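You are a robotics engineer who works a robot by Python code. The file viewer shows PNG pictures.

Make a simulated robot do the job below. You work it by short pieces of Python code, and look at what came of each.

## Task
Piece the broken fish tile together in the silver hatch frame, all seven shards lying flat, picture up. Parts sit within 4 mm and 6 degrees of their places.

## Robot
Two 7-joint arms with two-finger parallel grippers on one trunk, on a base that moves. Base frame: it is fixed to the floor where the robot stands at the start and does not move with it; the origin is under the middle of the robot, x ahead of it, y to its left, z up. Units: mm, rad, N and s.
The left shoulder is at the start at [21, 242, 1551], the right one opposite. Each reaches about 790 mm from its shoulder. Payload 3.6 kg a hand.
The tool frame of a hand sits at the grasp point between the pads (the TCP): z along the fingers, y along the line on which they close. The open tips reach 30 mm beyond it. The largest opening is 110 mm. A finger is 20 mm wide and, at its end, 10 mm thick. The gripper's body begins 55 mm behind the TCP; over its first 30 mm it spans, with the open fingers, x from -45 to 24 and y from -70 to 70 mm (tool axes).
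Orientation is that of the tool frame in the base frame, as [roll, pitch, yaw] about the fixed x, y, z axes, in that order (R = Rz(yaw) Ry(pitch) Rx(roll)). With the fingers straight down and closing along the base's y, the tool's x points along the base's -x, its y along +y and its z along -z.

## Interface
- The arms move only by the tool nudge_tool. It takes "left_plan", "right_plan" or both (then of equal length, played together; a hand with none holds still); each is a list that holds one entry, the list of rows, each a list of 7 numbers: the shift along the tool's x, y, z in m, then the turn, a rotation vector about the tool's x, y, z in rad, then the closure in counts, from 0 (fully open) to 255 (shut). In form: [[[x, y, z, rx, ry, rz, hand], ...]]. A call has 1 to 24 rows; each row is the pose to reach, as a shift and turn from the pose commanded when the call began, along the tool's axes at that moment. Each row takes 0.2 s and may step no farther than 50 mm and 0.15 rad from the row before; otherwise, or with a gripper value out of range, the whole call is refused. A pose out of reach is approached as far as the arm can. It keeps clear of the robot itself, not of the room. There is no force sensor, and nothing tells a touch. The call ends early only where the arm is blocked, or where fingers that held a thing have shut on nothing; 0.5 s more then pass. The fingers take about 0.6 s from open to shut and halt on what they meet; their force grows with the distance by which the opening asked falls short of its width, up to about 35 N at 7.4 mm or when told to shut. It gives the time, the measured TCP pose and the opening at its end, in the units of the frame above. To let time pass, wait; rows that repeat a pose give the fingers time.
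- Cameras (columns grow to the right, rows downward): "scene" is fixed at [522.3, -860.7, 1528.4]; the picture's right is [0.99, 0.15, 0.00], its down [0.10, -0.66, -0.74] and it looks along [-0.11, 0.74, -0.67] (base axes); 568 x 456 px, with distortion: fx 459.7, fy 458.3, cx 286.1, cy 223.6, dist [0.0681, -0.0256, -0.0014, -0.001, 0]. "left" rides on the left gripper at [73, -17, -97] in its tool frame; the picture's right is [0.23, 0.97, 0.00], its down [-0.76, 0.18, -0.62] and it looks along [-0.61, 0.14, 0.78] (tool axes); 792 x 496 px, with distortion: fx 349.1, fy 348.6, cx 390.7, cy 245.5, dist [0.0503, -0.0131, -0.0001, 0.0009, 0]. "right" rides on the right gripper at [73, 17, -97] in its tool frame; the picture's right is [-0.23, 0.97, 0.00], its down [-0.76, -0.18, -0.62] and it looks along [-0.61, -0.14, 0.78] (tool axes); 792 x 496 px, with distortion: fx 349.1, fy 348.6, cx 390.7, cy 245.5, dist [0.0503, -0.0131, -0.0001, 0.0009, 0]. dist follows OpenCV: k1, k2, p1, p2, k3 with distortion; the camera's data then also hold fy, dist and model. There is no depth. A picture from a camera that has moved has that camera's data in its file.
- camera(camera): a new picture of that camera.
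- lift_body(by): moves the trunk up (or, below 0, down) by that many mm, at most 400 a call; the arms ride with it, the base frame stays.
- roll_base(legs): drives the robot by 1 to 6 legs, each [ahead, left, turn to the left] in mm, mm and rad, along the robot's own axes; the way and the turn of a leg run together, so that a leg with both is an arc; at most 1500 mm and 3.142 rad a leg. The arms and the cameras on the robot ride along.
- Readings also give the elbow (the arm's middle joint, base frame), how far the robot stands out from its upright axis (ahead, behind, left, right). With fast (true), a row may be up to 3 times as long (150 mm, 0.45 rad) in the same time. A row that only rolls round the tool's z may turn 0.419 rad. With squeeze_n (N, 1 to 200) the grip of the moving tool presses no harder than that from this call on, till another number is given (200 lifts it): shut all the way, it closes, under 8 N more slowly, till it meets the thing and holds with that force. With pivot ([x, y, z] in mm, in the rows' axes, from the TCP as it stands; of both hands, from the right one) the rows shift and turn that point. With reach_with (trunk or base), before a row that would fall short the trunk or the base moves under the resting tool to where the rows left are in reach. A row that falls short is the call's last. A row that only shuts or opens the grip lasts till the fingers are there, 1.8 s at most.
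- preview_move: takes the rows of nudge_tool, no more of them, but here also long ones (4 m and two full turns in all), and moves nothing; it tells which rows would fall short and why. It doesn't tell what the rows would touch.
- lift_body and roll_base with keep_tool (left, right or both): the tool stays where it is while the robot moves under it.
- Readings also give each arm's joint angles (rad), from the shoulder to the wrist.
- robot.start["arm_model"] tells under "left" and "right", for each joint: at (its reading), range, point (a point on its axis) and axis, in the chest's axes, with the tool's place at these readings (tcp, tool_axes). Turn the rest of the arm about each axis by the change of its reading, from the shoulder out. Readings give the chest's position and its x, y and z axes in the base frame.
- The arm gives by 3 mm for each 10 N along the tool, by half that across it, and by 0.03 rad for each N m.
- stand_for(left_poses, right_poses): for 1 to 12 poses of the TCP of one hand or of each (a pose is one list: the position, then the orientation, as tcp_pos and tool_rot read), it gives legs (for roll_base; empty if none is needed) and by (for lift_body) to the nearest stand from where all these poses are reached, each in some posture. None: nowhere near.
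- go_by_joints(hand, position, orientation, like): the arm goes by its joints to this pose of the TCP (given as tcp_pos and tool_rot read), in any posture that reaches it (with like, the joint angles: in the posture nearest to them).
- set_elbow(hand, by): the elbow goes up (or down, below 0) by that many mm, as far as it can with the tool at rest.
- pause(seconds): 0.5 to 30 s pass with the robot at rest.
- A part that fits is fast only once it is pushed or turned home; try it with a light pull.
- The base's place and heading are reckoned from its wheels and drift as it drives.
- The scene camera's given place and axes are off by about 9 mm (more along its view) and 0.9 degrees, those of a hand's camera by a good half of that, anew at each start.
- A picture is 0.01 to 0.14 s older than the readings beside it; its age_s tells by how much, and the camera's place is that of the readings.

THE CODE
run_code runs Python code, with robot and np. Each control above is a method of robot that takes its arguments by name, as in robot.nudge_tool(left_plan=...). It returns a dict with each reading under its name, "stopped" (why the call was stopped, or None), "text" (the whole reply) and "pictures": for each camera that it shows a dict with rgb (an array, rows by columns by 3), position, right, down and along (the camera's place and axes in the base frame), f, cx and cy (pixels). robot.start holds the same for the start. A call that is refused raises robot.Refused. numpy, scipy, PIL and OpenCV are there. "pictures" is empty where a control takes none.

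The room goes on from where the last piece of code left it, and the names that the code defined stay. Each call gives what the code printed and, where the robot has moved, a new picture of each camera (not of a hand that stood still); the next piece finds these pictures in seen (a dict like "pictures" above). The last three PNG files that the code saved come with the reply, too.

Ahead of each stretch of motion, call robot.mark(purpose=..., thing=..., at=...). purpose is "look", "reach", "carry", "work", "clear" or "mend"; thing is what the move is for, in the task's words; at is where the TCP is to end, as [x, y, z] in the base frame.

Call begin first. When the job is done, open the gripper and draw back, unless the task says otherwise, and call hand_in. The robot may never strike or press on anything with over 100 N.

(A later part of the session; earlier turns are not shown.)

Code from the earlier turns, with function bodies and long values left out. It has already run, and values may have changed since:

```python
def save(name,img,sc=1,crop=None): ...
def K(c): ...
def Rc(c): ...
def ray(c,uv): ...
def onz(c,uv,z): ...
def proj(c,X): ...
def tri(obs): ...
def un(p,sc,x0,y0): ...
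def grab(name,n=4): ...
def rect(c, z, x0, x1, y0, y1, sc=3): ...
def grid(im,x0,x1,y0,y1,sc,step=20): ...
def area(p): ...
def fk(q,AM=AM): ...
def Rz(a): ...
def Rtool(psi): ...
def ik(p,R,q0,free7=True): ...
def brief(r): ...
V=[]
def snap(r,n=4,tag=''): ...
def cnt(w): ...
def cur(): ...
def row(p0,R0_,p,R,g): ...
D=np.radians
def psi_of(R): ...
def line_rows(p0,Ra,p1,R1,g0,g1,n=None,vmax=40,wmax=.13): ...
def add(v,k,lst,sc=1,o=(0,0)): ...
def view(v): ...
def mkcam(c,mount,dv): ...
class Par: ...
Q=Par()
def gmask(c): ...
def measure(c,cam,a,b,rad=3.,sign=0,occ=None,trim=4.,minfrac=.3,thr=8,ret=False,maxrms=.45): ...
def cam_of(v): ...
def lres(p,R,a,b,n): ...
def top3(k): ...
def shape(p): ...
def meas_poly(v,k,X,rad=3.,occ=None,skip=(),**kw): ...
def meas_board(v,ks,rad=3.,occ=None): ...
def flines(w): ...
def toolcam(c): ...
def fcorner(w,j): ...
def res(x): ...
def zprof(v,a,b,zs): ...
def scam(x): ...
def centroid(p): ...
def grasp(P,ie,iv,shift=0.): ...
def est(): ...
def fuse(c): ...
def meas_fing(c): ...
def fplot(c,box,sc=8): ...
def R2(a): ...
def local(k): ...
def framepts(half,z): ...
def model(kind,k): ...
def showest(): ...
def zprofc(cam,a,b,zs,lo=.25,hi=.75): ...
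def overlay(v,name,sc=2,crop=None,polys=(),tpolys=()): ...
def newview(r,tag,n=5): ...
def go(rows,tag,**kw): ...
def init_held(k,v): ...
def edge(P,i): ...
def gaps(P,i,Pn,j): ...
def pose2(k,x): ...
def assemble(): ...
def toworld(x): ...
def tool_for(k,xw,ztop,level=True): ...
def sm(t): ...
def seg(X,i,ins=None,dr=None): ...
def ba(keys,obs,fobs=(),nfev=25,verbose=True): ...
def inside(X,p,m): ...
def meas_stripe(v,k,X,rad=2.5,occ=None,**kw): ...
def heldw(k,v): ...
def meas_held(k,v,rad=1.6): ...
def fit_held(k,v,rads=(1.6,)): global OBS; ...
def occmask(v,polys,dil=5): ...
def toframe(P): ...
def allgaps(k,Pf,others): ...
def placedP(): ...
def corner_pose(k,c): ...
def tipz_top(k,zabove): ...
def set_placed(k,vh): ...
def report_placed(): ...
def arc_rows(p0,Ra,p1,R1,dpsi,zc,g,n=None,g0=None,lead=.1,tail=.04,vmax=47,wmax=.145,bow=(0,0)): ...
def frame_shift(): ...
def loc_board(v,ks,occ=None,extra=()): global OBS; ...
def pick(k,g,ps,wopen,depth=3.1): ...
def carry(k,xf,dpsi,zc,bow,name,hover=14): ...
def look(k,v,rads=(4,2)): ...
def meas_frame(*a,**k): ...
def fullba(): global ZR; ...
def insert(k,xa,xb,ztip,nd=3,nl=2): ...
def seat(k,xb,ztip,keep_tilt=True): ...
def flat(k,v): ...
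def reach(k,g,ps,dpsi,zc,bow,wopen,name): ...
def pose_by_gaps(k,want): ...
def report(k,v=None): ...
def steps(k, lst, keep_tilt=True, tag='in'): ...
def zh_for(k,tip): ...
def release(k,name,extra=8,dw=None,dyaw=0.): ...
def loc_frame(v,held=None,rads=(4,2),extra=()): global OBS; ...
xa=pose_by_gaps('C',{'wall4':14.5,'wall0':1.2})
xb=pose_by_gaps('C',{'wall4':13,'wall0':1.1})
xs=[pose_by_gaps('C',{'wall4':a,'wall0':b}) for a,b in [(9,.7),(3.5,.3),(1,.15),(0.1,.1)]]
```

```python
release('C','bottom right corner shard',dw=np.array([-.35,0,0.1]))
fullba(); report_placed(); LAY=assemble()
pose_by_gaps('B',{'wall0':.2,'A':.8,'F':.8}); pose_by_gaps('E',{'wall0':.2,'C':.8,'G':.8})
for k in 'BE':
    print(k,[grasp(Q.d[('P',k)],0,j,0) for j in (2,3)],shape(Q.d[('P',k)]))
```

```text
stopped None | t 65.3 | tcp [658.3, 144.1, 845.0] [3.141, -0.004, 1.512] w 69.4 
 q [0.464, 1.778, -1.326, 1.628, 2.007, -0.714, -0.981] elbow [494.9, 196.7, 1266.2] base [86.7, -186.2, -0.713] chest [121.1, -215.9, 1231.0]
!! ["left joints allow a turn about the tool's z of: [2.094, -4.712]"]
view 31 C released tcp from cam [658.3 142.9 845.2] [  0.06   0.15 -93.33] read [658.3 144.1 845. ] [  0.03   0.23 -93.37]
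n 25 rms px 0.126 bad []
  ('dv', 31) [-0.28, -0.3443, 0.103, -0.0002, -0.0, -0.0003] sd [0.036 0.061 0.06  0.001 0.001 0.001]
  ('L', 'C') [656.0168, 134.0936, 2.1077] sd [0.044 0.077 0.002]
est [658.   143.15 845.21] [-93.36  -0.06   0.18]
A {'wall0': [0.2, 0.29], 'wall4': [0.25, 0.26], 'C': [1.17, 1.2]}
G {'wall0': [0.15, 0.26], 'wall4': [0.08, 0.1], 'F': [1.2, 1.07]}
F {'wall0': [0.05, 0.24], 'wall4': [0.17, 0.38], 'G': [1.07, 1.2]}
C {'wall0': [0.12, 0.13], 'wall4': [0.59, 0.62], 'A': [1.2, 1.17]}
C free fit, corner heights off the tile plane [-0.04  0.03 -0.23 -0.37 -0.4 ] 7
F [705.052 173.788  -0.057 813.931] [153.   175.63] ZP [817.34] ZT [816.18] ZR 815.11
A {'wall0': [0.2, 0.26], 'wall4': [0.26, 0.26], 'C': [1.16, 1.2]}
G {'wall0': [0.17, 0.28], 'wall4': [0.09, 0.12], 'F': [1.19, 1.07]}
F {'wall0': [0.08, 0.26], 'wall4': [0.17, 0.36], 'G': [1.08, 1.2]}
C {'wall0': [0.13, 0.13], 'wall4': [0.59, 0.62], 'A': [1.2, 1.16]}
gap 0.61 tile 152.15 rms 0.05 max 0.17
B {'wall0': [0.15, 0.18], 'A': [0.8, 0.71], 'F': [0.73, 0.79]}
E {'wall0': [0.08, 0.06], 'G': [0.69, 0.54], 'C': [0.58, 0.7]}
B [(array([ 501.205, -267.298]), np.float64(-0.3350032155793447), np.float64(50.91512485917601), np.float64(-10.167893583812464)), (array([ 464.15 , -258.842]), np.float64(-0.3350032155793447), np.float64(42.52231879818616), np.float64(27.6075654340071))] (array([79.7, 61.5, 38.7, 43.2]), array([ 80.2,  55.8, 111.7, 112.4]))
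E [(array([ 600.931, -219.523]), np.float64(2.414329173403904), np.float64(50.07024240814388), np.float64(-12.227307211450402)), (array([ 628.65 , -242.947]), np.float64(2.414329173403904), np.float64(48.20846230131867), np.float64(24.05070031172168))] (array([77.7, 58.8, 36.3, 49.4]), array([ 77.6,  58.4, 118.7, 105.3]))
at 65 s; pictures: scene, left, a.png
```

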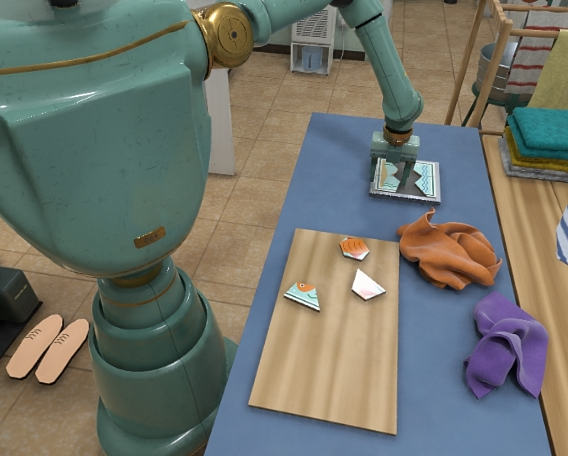

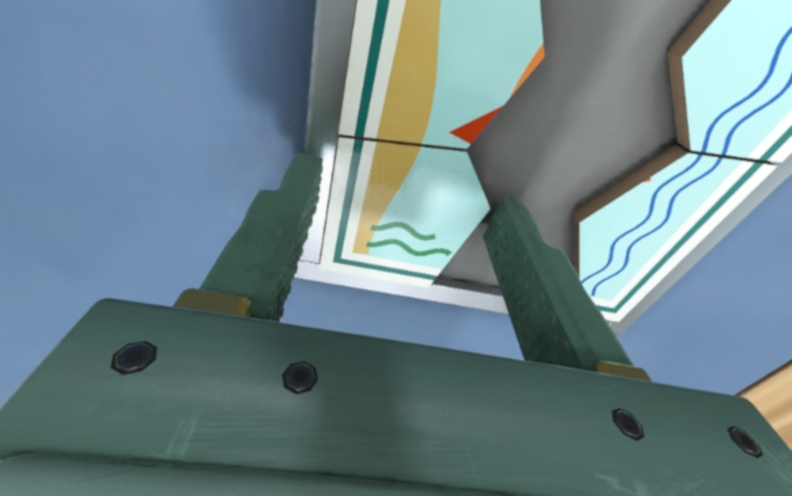

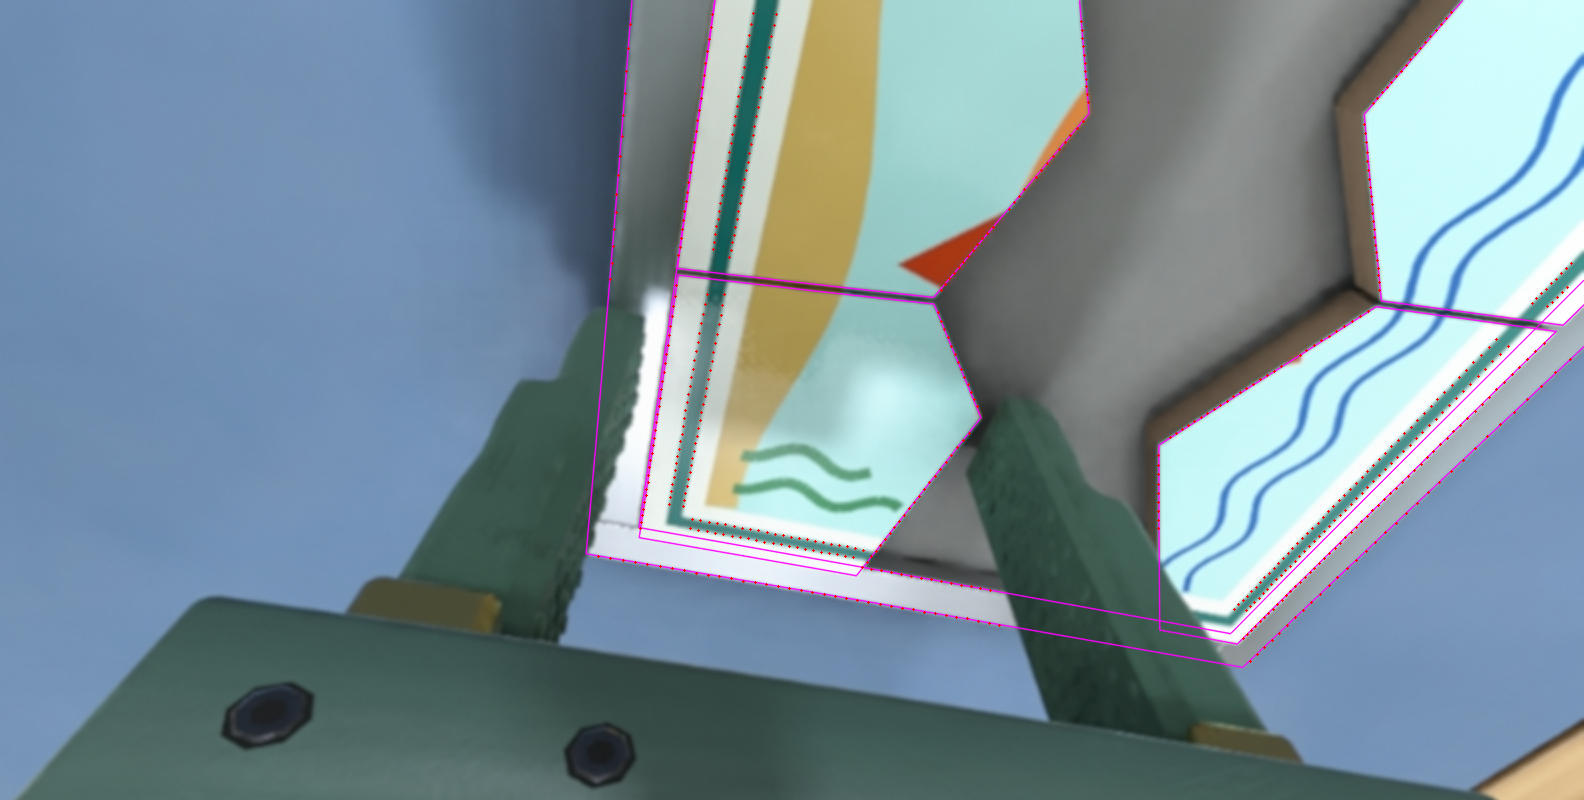

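```python
def grasp_edge(P,ie,je,shift):
    # flat on edge ie; pad centre 'shift' along ie from the first vertex of edge je
    a,b=edge(P,ie); e=(b-a)/np.linalg.norm(b-a); n=np.array([-e[1],e[0]]); c,d=edge(P,je)
    al=(c-a)@e+shift; xs=[(d-a)@e,(c-a)@e]; hs=[(d-a)@n,(c-a)@n]
    h=max(np.interp([al-10,al+10],xs,hs))
    return a+e*al+n*h/2,np.arctan2(e[1],e[0]),h,(centroid(P)-a)@e-al
g,ps,h,co=grasp_edge(Q.d[('P','B')],0,2,-13); ps-=np.pi; print(g,np.degrees(ps),h,co)
reach('B',g,ps,-106,925,(-25,0),65,'fish head shard')
```

```text
[ 488.818 -263.339] -199.19427037600772 50.248596408228735 2.8321064161875356
19 every row is in reach
stopped None | t 69.6 | tcp [488.9, -264.0, 866.0] [3.14, 0.0, -0.339] w 66.3 
 q [0.681, 0.813, -1.025, 2.138, 1.599, -2.065, -0.972] elbow [533.0, 19.1, 1039.8] base [86.6, -186.2, -0.713] chest [118.9, -216.7, 1233.1]
!! ["left joints allow a turn about the tool's z of: [1.92, -3.84]"]
view 32 pre B tcp from cam [ 488.7 -263.7  865.9] [  0.15   0.05 160.69] read [ 488.9 -264.   866. ] [  0.09   0.   160.58]
n 41 rms px 0.091 bad []
  ('dv', 32) [0.0859, -0.0031, -0.3777, 0.0001, 0.0001, 0.0005] sd [0.101 0.077 0.182 0.001 0.001 0.001]
est [ 488.88 -263.84  865.56] [160.66   0.02  -0.12]
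[79.8 61.6 38.6 43.2] [ 80.   55.8 111.7 112.6]
at 70 s; pictures: scene, left, a.png
```

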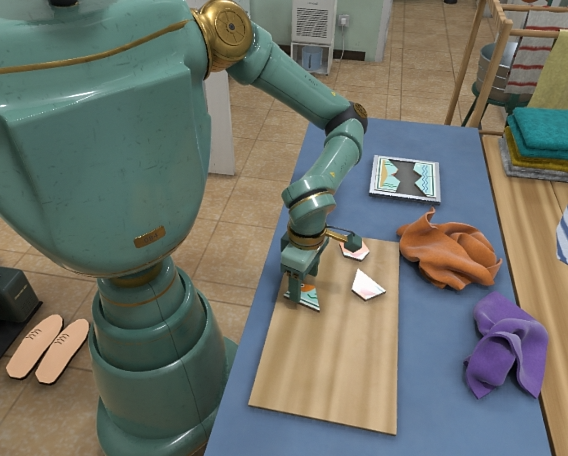

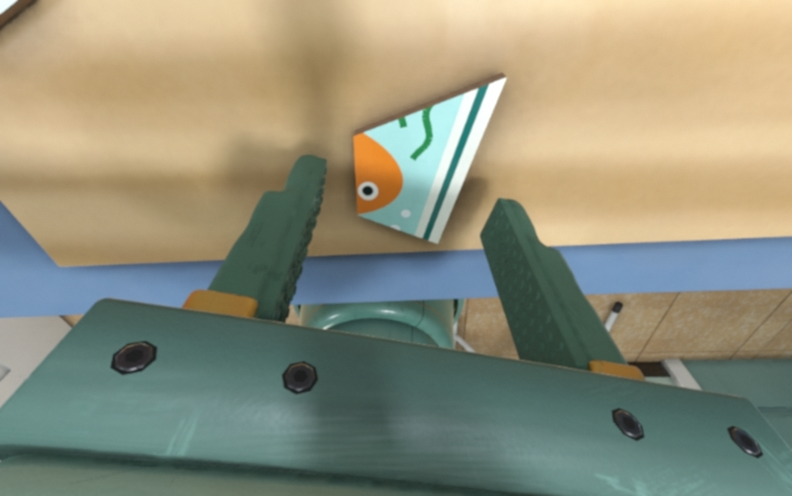

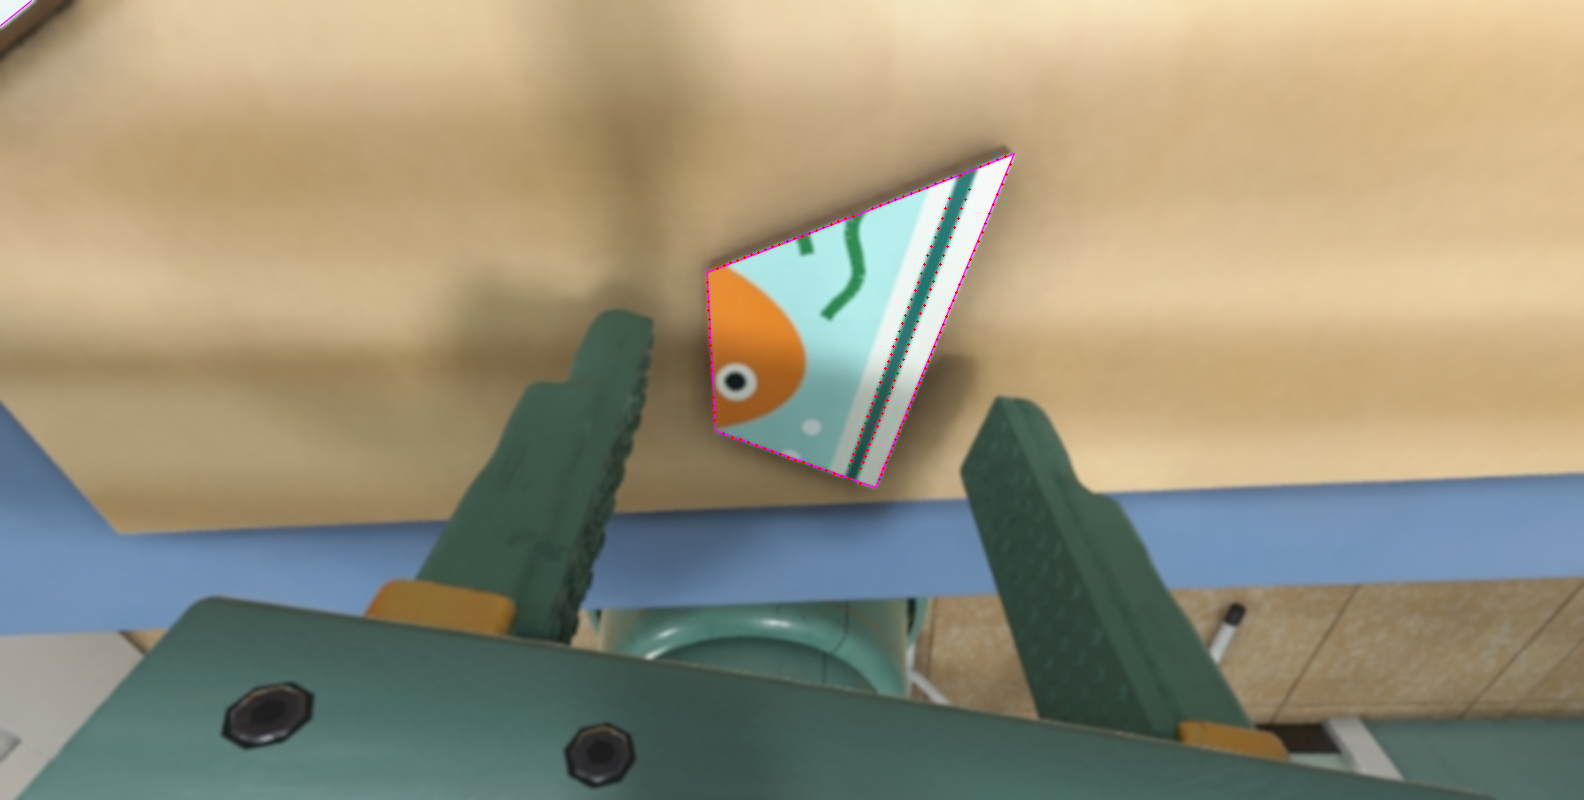

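```python
g,ps,h,co=grasp_edge(Q.d[('P','B')],0,2,-13); ps-=np.pi
pick('B',g,ps,61,depth=3.2)
```

```text
stopped None | t 70.7 | tcp [489.0, -262.9, 843.1] [3.141, 0.002, -0.339] w 60.4 
 q [0.632, 0.796, -1.025, 2.087, 1.511, -2.004, -1.042] elbow [525.7, 23.9, 1033.8] base [86.7, -186.2, -0.713] chest [119.0, -216.8, 1233.1]
!! ["left joints allow a turn about the tool's z of: [1.92, -4.014]"]
view 33 at B tcp from cam [ 489.4 -263.2  843.6] [  0.09   0.01 160.69] read [ 489.  -262.9  843.1] [  0.03  -0.11 160.58]
n 47 rms px 0.088 bad []
  ('dv', 33) [0.2236, -0.1332, -1.0397, 0.0002, 0.0003, 0.0006] sd [0.085 0.052 0.134 0.001 0.001 0.001]
est [ 489.45 -263.16  842.32] [160.67   0.09  -0.03]
err [-0.64 -0.17  0.67]
stopped None | t 72.1 | tcp [488.0, -262.9, 844.7] [3.141, 0.002, -0.339] w 49.4 
 q [0.635, 0.796, -1.026, 2.087, 1.517, -2.007, -1.037] elbow [525.1, 20.5, 1034.8] base [86.7, -186.2, -0.713] chest [119.0, -216.8, 1233.0]
!! ["left joints allow a turn about the tool's z of: [1.92, -4.014]"]
view 34 grip B tcp from cam [ 489.8 -264.3  843.5] [ -0.02  -0.01 160.72] read [ 488.  -262.9  844.7] [  0.03  -0.11 160.58]
no others in view
est [ 488.89 -263.61  844.1 ] [160.65   0.06   0.01]
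offs [(0, None, -0.4), (1, None, 2.3), (2, None, -0.2), (3, None, -1.4), (0, 0, -0.7), (0, 1, -0.2)]
n 6 rms px 0.032 bad []
  ('H', 'B') [3.7858, 4.8414, 27.0582, -0.0003, 0.0007, 3.4792] sd [0.079 0.051 0.147 0.003 0.003 0.002]
depth 2.94 tilt [-0.01  0.04] yaw 199.35
[[-31.9, 25.1, 27.1], [47.9, 24.9, 27.0], [13.2, -25.9, 27.0], [-24.4, -17.5, 27.1]]
at 72 s; pictures: scene, left, a.png
```

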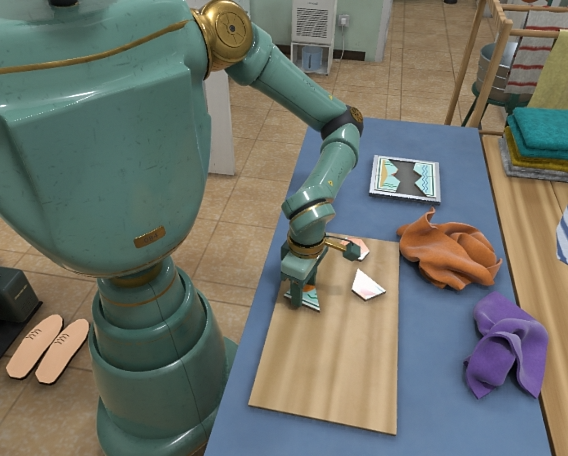

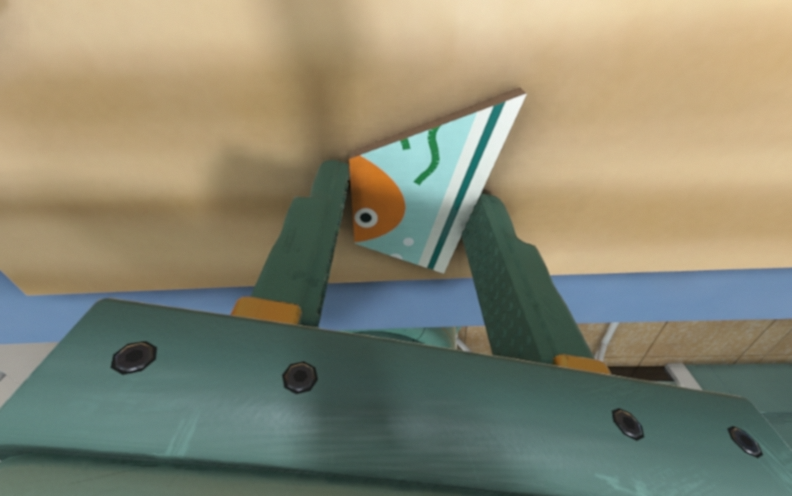

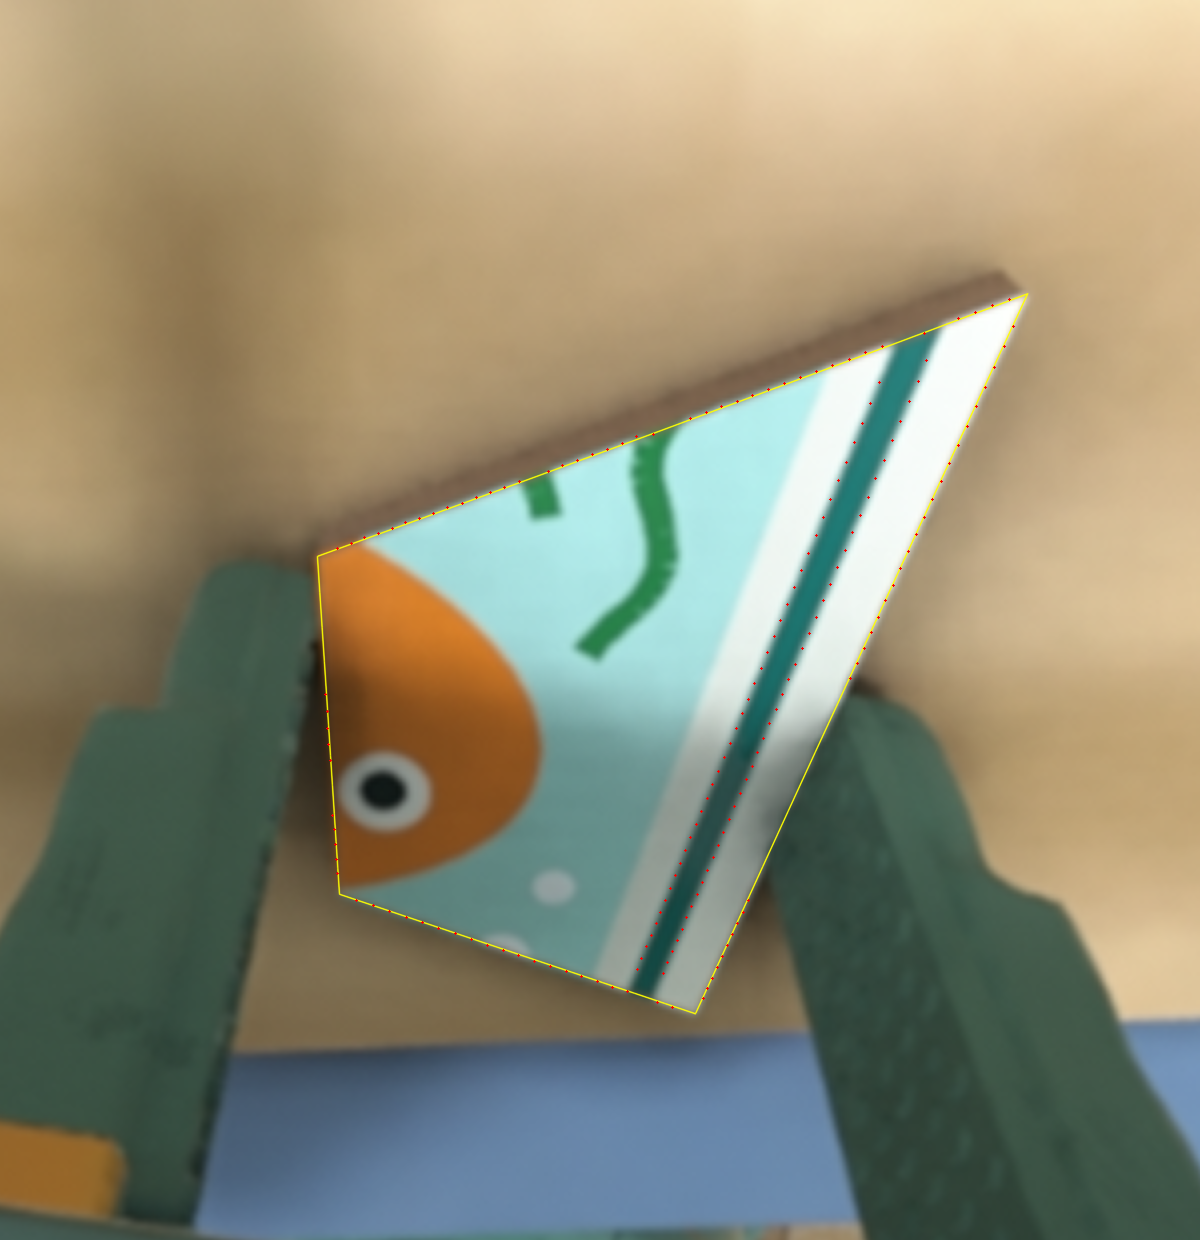

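```python
def smooth_rows(*a,**k):
    rows=arc_rows(*a,**k)
    if len(rows)<=24: return rows,{}
    return arc_rows(*a,n=24,**k),{'fast':True}
def carry(k,xf,dpsi,zc,bow,name,hover=14):
    p0,Ra=est(); p1,R1=tool_for(k,toworld(xf),Q.d['ZP'][0]+hover)
    rows,kw=smooth_rows(p0,Ra,p1,R1,D(dpsi),zc,255,bow=bow); pv=robot.preview_move(left_plan=[rows])['text']; print(len(rows),kw,pv,p1,np.degrees(psi_of(R1)))
    if pv!='every row is in reach': return
    robot.mark(purpose='carry',thing=name,at=[float(p1[0]),float(p1[1]),float(p1[2]-hover+1)])
    v=go(rows,k+' over frame',**kw); fit_held(k,v,(3,1.6)); look(k,v,(6,4,2))
Q.d[('dv',34)][2]=Q.d['ZT'][0]+Q.d[('H','B')][2]-V[34]['pt'][2]
xa=pose_by_gaps('B',{'wall0':0,'A':.8,'F':.8})
carry('B',xa,196,920,(-25,0),'fish head shard',hover=13)
```

```text
B {'wall0': [-0.02, 0.06], 'A': [0.84, 0.81], 'F': [0.87, 0.78]}
24 {'fast': True} left hand would fall short: row 21, 22, 23, 24 (row 21: joint 1, 7 at its end (1 is at the shoulder); short by 12.0 mm and 2.688 rad; another posture of the arm reaches the last pose; with reach_with the robot looks for a place from which the rows are in reach) [702.061 225.491 857.4  ] -3.320197743472619
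at 72 s; pictures: scene
```

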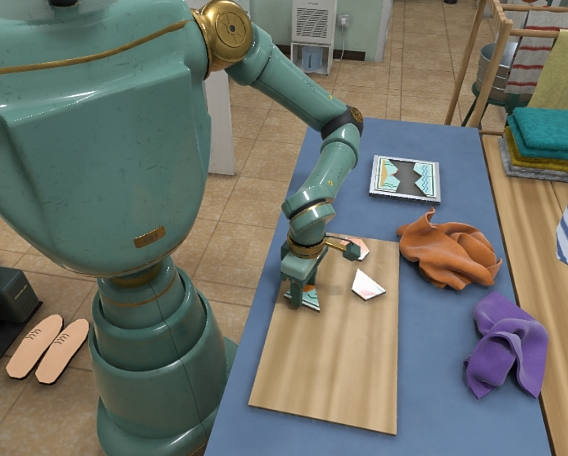

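```python
def unwrap(rows):
    prev=np.zeros(3)
    for r_ in rows:
        rv=np.array(r_[3:6]); n=np.linalg.norm(rv)
        if n>1e-6:
            alt=rv*(1-2*np.pi/n)
            if np.linalg.norm(alt-prev)<np.linalg.norm(rv-prev): rv=alt
        r_[3:6]=[float(x) for x in rv]; prev=rv
    return rows
def smooth_rows(*a,**k):
    rows=arc_rows(*a,**k)
    if len(rows)<=24: return unwrap(rows),{}
    return unwrap(arc_rows(*a,n=24,**k)),{'fast':True}
p0,Ra=est(); p1,R1=tool_for('B',toworld(xa),Q.d['ZP'][0]+13)
rows,kw=smooth_rows(p0,Ra,p1,R1,D(196),920,255,bow=(-25,0)); print(np.array(rows)[-7:]); print(robot.preview_move(left_plan=[rows])['text'])
```

```text
[[  0.018  -0.422  -0.069  -0.003   0.001  -2.747 255.   ]
 [  0.023  -0.45   -0.059  -0.003   0.001  -2.916 255.   ]
 [  0.028  -0.475  -0.048  -0.003   0.001  -3.069 255.   ]
 [  0.032  -0.497  -0.035  -0.003   0.001  -3.205 255.   ]
 [  0.036  -0.516  -0.025  -0.003   0.001  -3.323 255.   ]
 [  0.039  -0.532  -0.017  -0.003   0.001  -3.418 255.   ]
 [  0.039  -0.532  -0.014  -0.003   0.001  -3.421 255.   ]]
every row is in reach
at 72 s; pictures: scene
```

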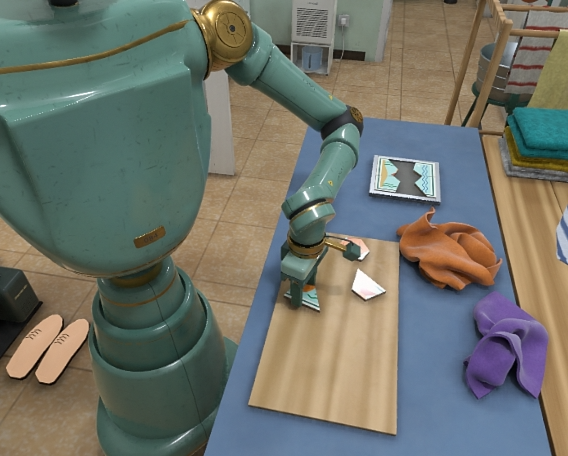

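```python
carry('B',xa,196,920,(-25,0),'fish head shard',hover=13)
```

```text
24 {'fast': True} every row is in reach [702.061 225.491 857.4  ] -3.320197743472619
stopped None | t 77.2 | tcp [699.1, 227.5, 860.1] [3.135, 0.002, 3.087] w 49.2 
 q [0.424, 1.728, -1.333, 1.241, 2.456, -0.846, 0.11] elbow [498.5, 194.1, 1251.5] base [86.6, -186.2, -0.713] chest [120.3, -216.5, 1232.5]
!! ["left joints allow a turn about the tool's z of: [3.142, -3.142]"]
view 35 B over frame tcp from cam [701.3 226.8 859.4] [ 0.33 -0.01 -3.09] read [699.1 227.5 860.1] [ 0.38 -0.11 -3.13]
offs [(0, None, -0.1), (1, None, 0.3), (2, None, 0.1), (3, None, -0.1), (0, 0, -0.4), (0, 1, 0.2)]
n 6 rms px 0.069 bad []
  ('H', 'B') [3.747, 4.8834, 27.3594, -0.0005, 0.0, 3.4753] sd [0.083 0.054 0.156 0.003 0.003 0.002]
depth 2.64 tilt [-0.03  0.  ] yaw 199.12
offs [(0, None, 0.2), (1, None, 0.2), (2, None, 0.1), (3, None, 0.2), (0, 0, -0.2), (0, 1, 0.3)]
n 6 rms px 0.069 bad []
  ('H', 'B') [3.7469, 4.8833, 27.3594, -0.0005, 0.0, 3.4753] sd [0.083 0.054 0.156 0.003 0.003 0.002]
depth 2.64 tilt [-0.03  0.  ] yaw 199.12
n 28 rms px 0.106 bad []
  ('dv', 35) [-0.0697, 0.3812, -0.6134, -0.0012, 0.0012, 0.0007] sd [0.028 0.047 0.057 0.001 0.    0.   ]
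est [700.11 227.53 859.14] [-3.07 -0.01  0.28]
gaps {'wall0': [-2.11, -2.0], 'A': [0.28, 0.28], 'F': [3.25, 3.18]}
above floor [14.55 14.56 14.33 14.37] tips above rim 13.88 14.16
at 77 s; pictures: scene, left, a.png
```

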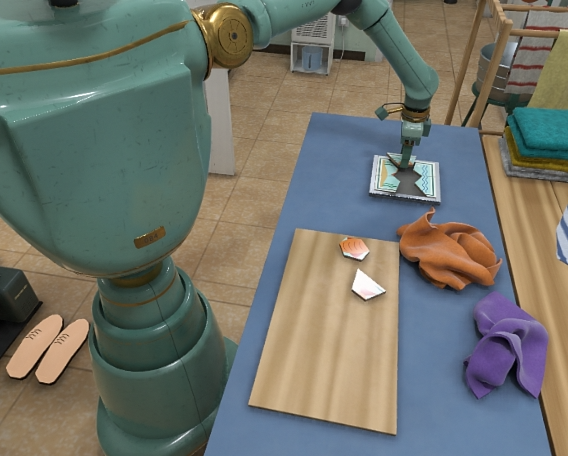

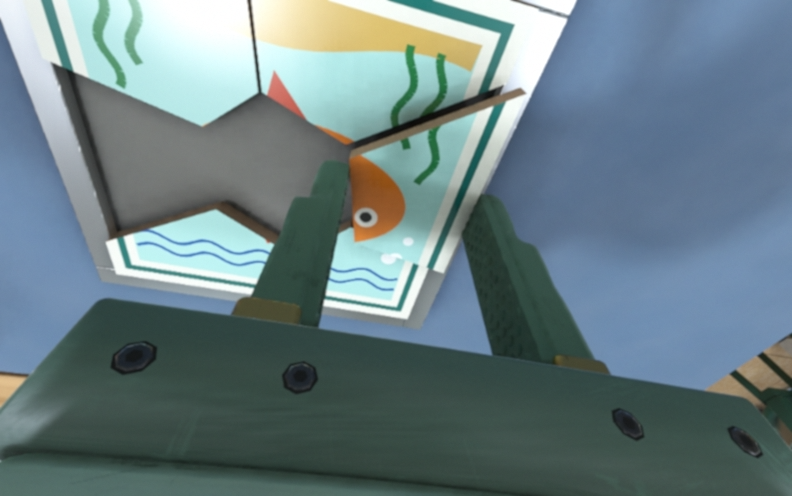

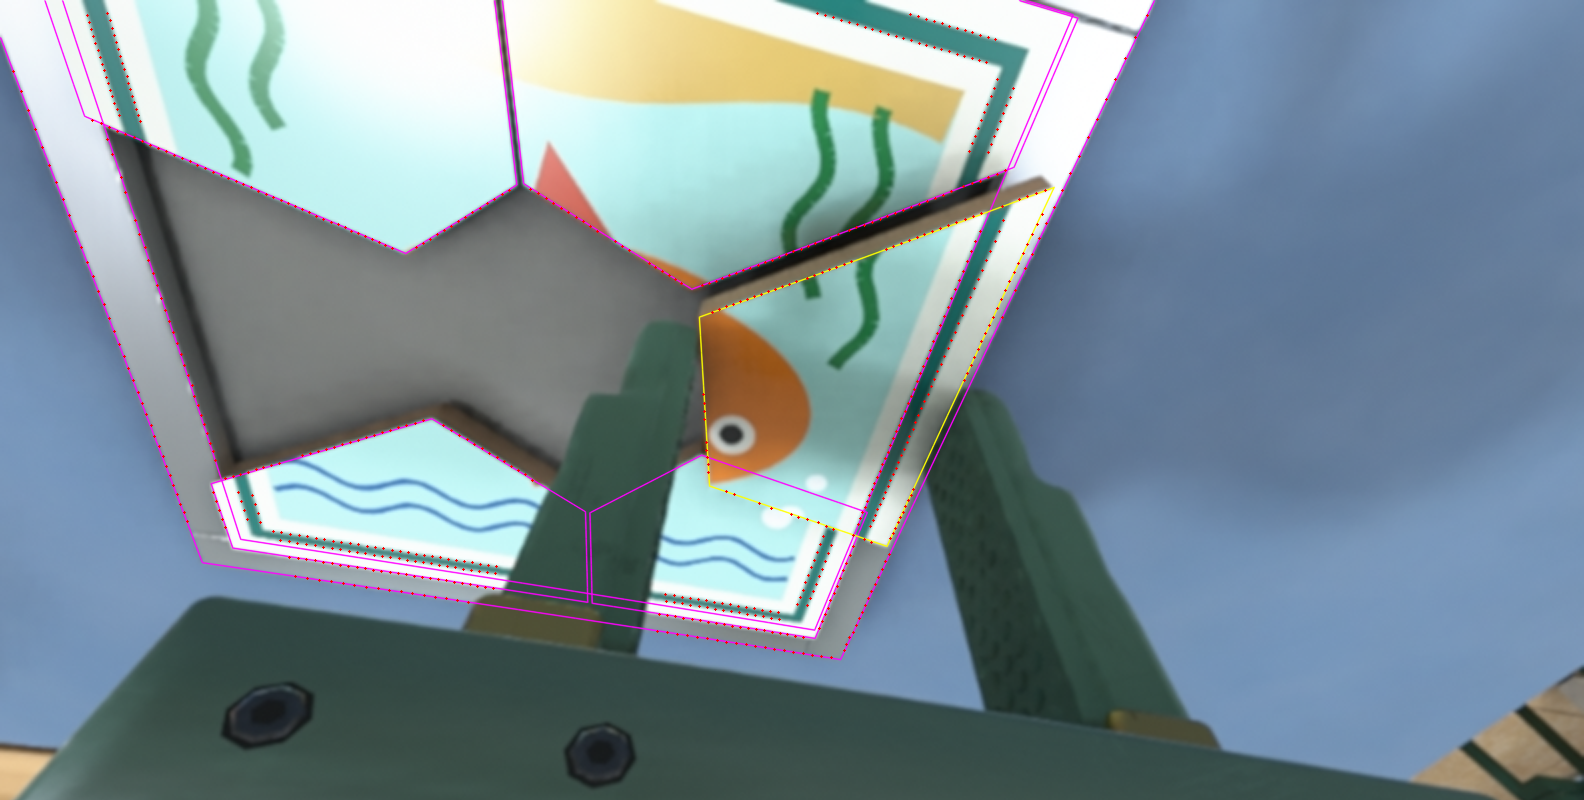

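```python
def tighten(k,z): Q.mu[('H',k)][2]=z; Q.sig[('H',k)][2]=.15
tighten('B',27.1); fullba(); report('B'); report_placed()
xa=pose_by_gaps('B',{'wall0':0.2,'A':.75,'F':.75})
steps('B',[(xa,11),(xa,8.6)])
```

```text
F [705.046 173.788  -0.057 814.019] [152.97 175.59] ZP [817.42] ZT [816.32] ZR 815.15
gaps {'wall0': [-2.14, -1.88], 'A': [0.16, 0.29], 'F': [3.27, 3.28]}
above floor [14.72 14.71 14.49 14.53] tips above rim 13.84 14.14
A {'wall0': [0.18, 0.26], 'wall4': [0.26, 0.27], 'C': [1.15, 1.17]}
G {'wall0': [0.18, 0.26], 'wall4': [0.07, 0.1], 'F': [1.18, 1.07]}
F {'wall0': [0.13, 0.29], 'wall4': [0.15, 0.32], 'G': [1.07, 1.18]}
C {'wall0': [0.13, 0.16], 'wall4': [0.57, 0.63], 'A': [1.17, 1.15]}
B {'wall0': [0.18, 0.25], 'A': [0.78, 0.76], 'F': [0.81, 0.72]}
aim [702.11 225.15 853.14] [ 2.   -2.36 -6.03] -0.14
stopped None | t 78.4 | tcp [701.2, 224.6, 854.5] [3.136, 0.002, 3.086] w 49.2 
 q [0.422, 1.712, -1.328, 1.23, 2.443, -0.841, 0.117] elbow [496.0, 189.4, 1246.6] base [86.7, -186.2, -0.713] chest [120.4, -216.4, 1232.5]
!! ["left joints allow a turn about the tool's z of: [3.142, -2.967]"]
view 36 B in tcp from cam [701.1 225.2 853. ] [ 0.32 -0.04 -3.15] read [701.2 224.6 854.5] [ 0.32 -0.11 -3.19]
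offs [(0, None, 0.1), (1, None, 0.2), (2, None, 0.4), (3, None, 0.0), (0, 0, -0.3), (0, 1, 0.2)]
n 6 rms px 0.135 bad []
  ('H', 'B') [3.8572, 4.8393, 27.1627, -0.0013, 0.0027, 3.4753] sd [0.069 0.049 0.12  0.004 0.003 0.002]
depth 2.84 tilt [-0.08  0.16] yaw 199.12
n 26 rms px 0.086 bad []
  ('dv', 36) [-0.1079, -0.6971, -0.5106, 0.0002, -0.0002, -0.0008] sd [0.026 0.041 0.049 0.001 0.    0.   ]
est [701.05 224.21 853.26] [-3.21 -0.1   0.33]
gaps {'wall0': [1.27, 1.15], 'A': [-0.54, -0.71], 'F': [1.69, 1.49]}
above floor [8.75 8.85 8.57 8.56] tips above rim 7.9 8.24
at 78 s; pictures: scene, left, a.png
```

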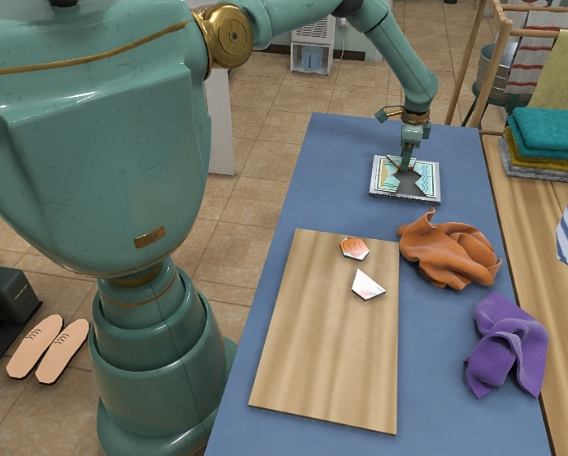

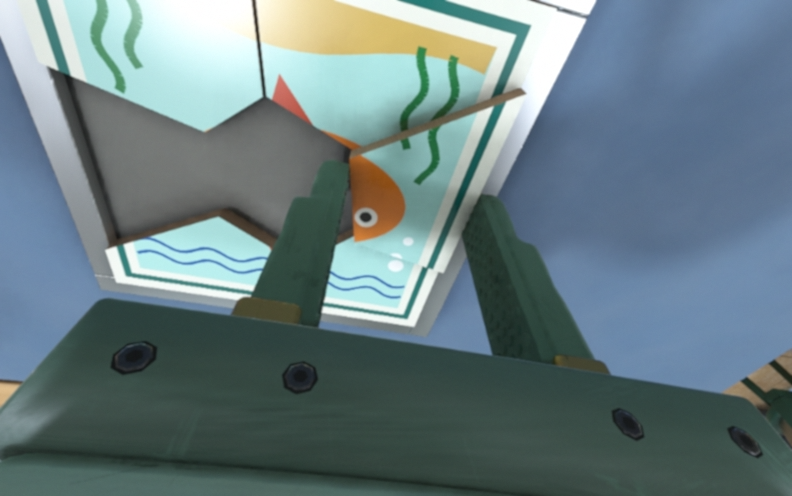

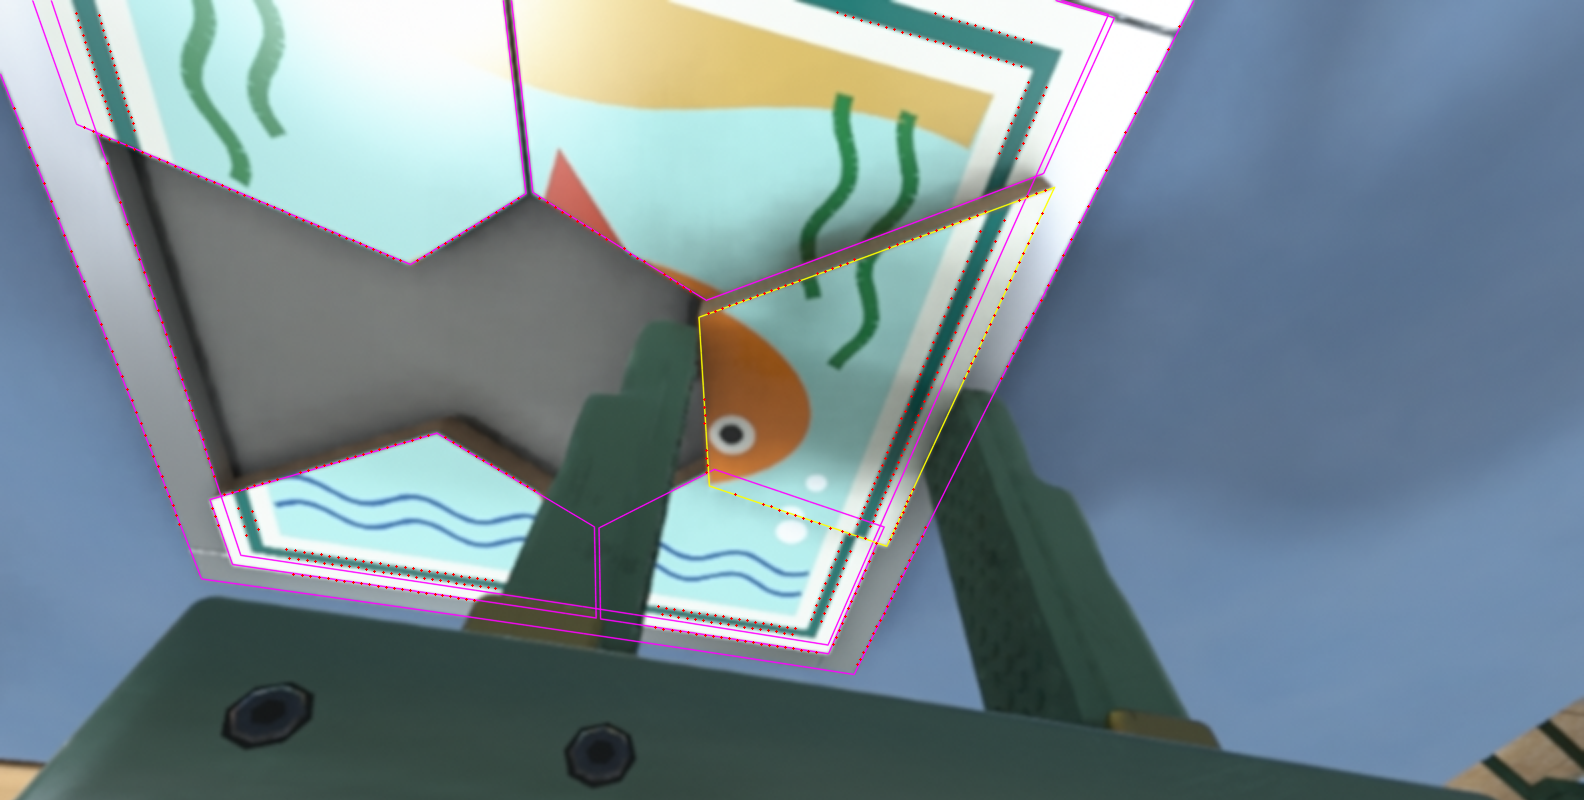

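```python
xa=pose_by_gaps('B',{'wall0':0.4,'A':.68,'F':.68})
steps('B',[(xa,8.0)])
```

```text
B {'wall0': [0.37, 0.44], 'A': [0.7, 0.68], 'F': [0.74, 0.64]}
aim [702.18 224.96 852.56] [ 1.13  0.76 -0.7 ] 0.14
stopped None | t 79.1 | tcp [702.2, 226.9, 853.4] [3.136, 0.002, 3.086] w 49.2 
 q [0.424, 1.709, -1.33, 1.223, 2.449, -0.845, 0.112] elbow [501.3, 189.3, 1245.4] base [86.7, -186.2, -0.713] chest [120.4, -216.4, 1232.5]
!! ["left joints allow a turn about the tool's z of: [3.142, -2.967]"]
view 37 B in tcp from cam [702.2 225.4 853.9] [ 0.32  0.01 -3.21] read [702.2 226.9 853.4] [ 0.32 -0.11 -3.19]
offs [(0, None, 0.2), (1, None, 0.2), (2, None, 0.1), (3, None, 0.2), (0, 0, -0.2), (0, 1, 0.3)]
n 6 rms px 0.12 bad []
  ('H', 'B') [3.8488, 4.8392, 27.1721, -0.0008, 0.0026, 3.4752] sd [0.069 0.049 0.12  0.003 0.003 0.002]
depth 2.83 tilt [-0.05  0.15] yaw 199.11
n 28 rms px 0.096 bad []
  ('dv', 37) [-0.1515, -0.3893, -0.4067, 0.0001, -0.0003, -0.0005] sd [0.025 0.041 0.049 0.001 0.    0.   ]
est [702.02 225.77 853.24] [-3.22 -0.09  0.32]
gaps {'wall0': [-0.34, -0.48], 'A': [1.12, 0.93], 'F': [1.1, 0.89]}
above floor [8.72 8.82 8.53 8.52] tips above rim 7.89 8.21
at 79 s; pictures: scene, a.png
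```

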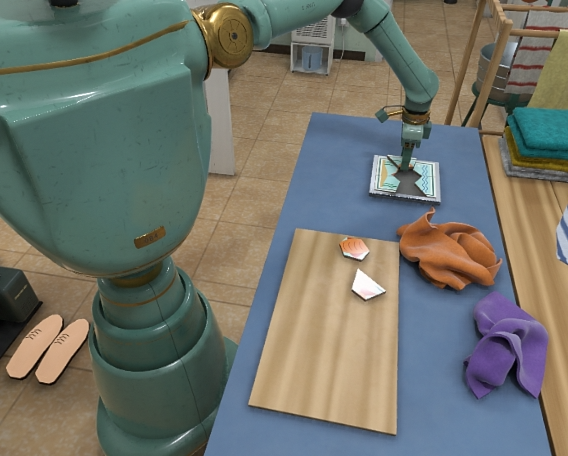

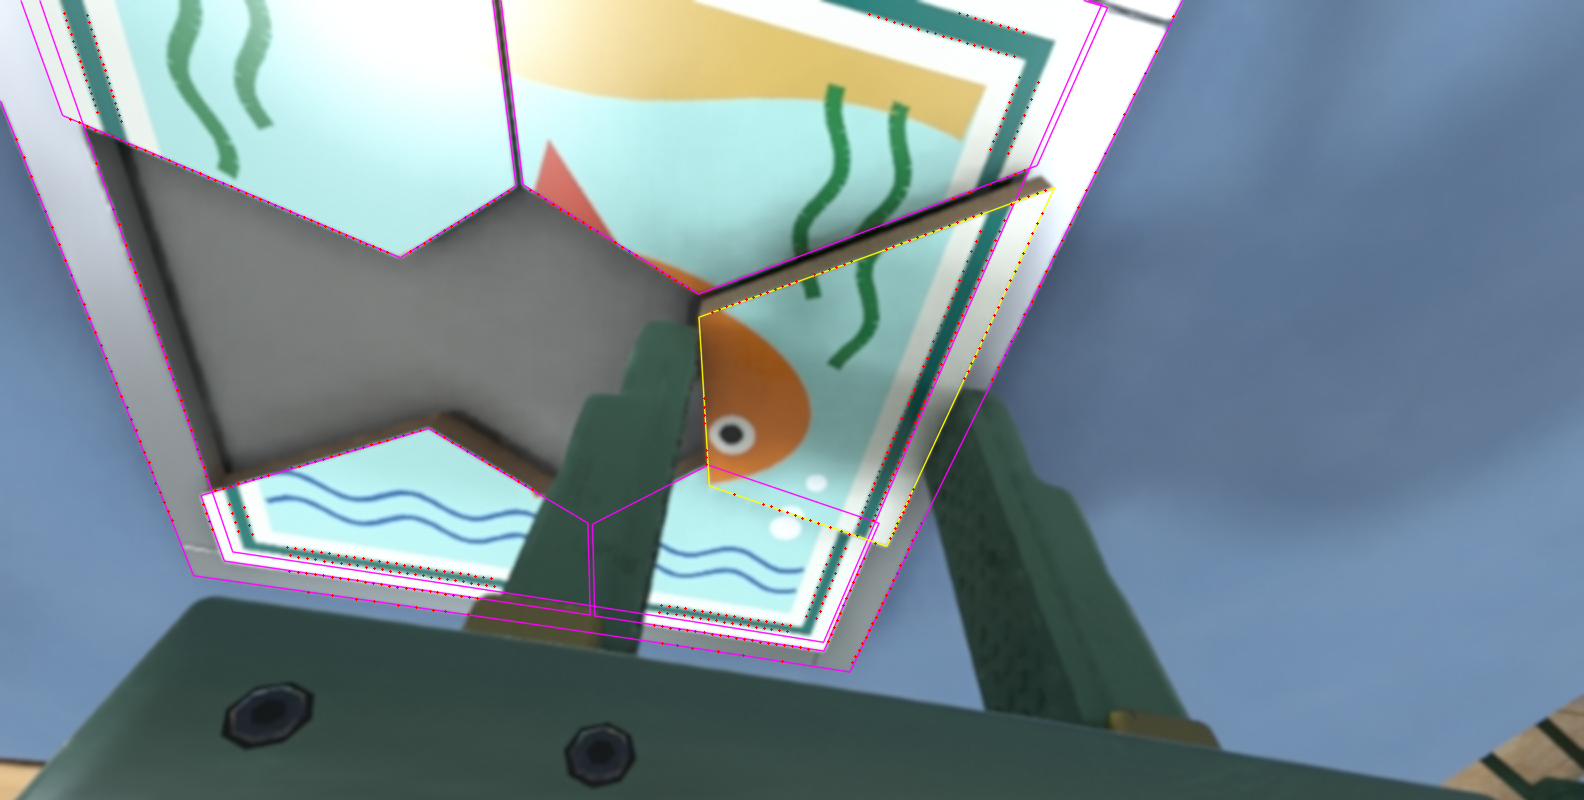

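```python
def shift(k,dws,dyaw=0.):
    p0,Ra=est(); v=go([row(p0,Ra,p0+np.array(d),Rz(D(dyaw))@Ra,255) for d in dws],k+' in'); look(k,v); print('moved',(est()[0]-p0).round(2),'asked',dws[-1])
shift('B',[(0.1,-0.3,-2.2)],.08)
```

```text
stopped None | t 79.6 | tcp [703.5, 224.3, 849.8] [3.136, 0.002, 3.086] w 49.2 
 q [0.422, 1.7, -1.326, 1.213, 2.445, -0.846, 0.113] elbow [497.5, 186.9, 1241.0] base [86.7, -186.2, -0.713] chest [120.5, -216.4, 1232.5]
!! ["left joints allow a turn about the tool's z of: [3.142, -2.967]"]
view 38 B in tcp from cam [703.4 225.1 851.2] [ 0.4  -0.06 -3.22] read [703.5 224.3 849.8] [ 0.32 -0.11 -3.19]
offs [(0, None, 0.1), (1, None, 0.3), (2, None, 0.2), (3, None, 0.2), (0, 0, -0.2), (0, 1, 0.3)]
n 6 rms px 0.102 bad []
  ('H', 'B') [3.8664, 4.8315, 27.1465, -0.0016, 0.0025, 3.475] sd [0.068 0.047 0.116 0.004 0.003 0.002]
depth 2.85 tilt [-0.09  0.14] yaw 199.11
n 26 rms px 0.101 bad []
  ('dv', 38) [-0.319, 0.2908, -0.2586, -0.0009, 0.0005, -0.0002] sd [0.026 0.04  0.049 0.001 0.    0.   ]
est [703.12 225.01 850.24] [-3.21 -0.08  0.3 ]
gaps {'wall0': [0.38, 0.24], 'A': [1.63, 1.45], 'F': [-0.11, -0.33]}
above floor [5.72 5.83 5.59 5.57] tips above rim 4.9 5.21
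moved [ 1.09 -0.76 -3.  ] asked (0.1, -0.3, -2.2)
at 80 s; pictures: scene, a.png
```

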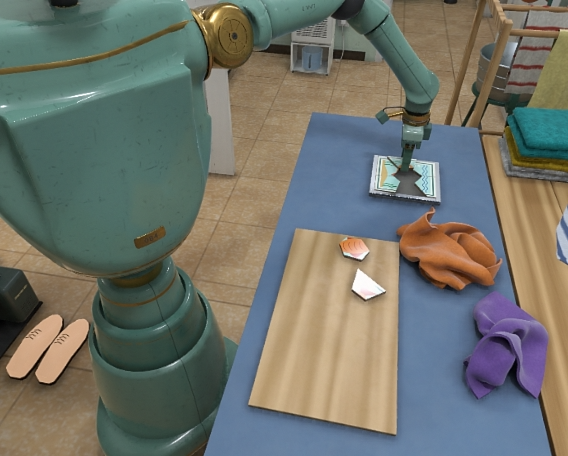

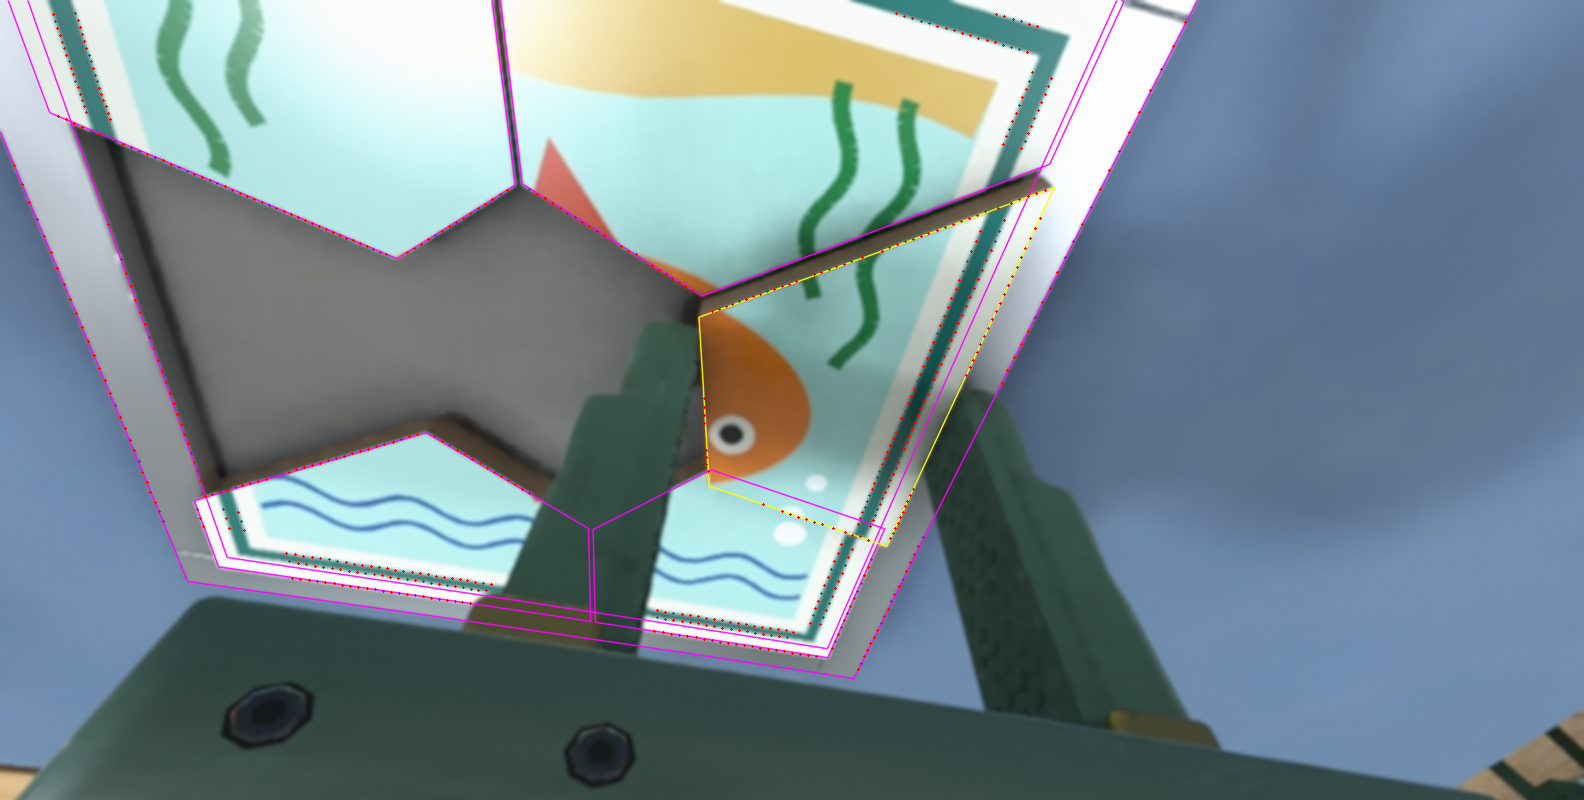

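```python
shift('B',[(-0.7,-0.4,-0.5),(-0.8,-0.4,-2.2),(-0.8,-0.2,-3.9)],.05)
```

```text
stopped None | t 80.5 | tcp [701.7, 224.6, 845.8] [3.136, 0.001, 3.088] w 49.2 
 q [0.421, 1.691, -1.333, 1.21, 2.445, -0.836, 0.106] elbow [500.9, 187.2, 1241.3] base [86.7, -186.2, -0.713] chest [120.5, -216.4, 1232.5]
!! ["left joints allow a turn about the tool's z of: [3.142, -2.967]"]
view 39 B in tcp from cam [702.1 225.1 846.7] [ 0.32 -0.05 -3.25] read [701.7 224.6 845.8] [ 0.32 -0.06 -3.07]
offs [(0, None, 0.2), (1, None, 0.3), (2, None, 0.4), (0, 0, -0.2), (0, 1, 0.3)]
n 5 rms px 0.106 bad []
  ('H', 'B') [3.87, 4.8199, 27.1242, -0.0015, -0.0, 3.4738] sd [0.073 0.049 0.121 0.004 0.004 0.002]
depth 2.88 tilt [-0.09 -0.  ] yaw 199.03
n 22 rms px 0.12 bad []
  ('dv', 39) [-0.066, 0.4158, 0.2685, -0.0005, -0.0003, -0.0] sd [0.024 0.041 0.052 0.001 0.    0.   ]
est [701.82 225.25 846.5 ] [-3.16 -0.09  0.29]
gaps {'wall0': [0.25, 0.08], 'A': [0.64, 0.43], 'F': [1.21, 0.98]}
above floor [2.09 1.99 1.85 1.93] tips above rim 1.17 1.46
moved [-1.3   0.24 -3.74] asked (-0.8, -0.2, -3.9)
at 81 s; pictures: scene, left, a.png
```

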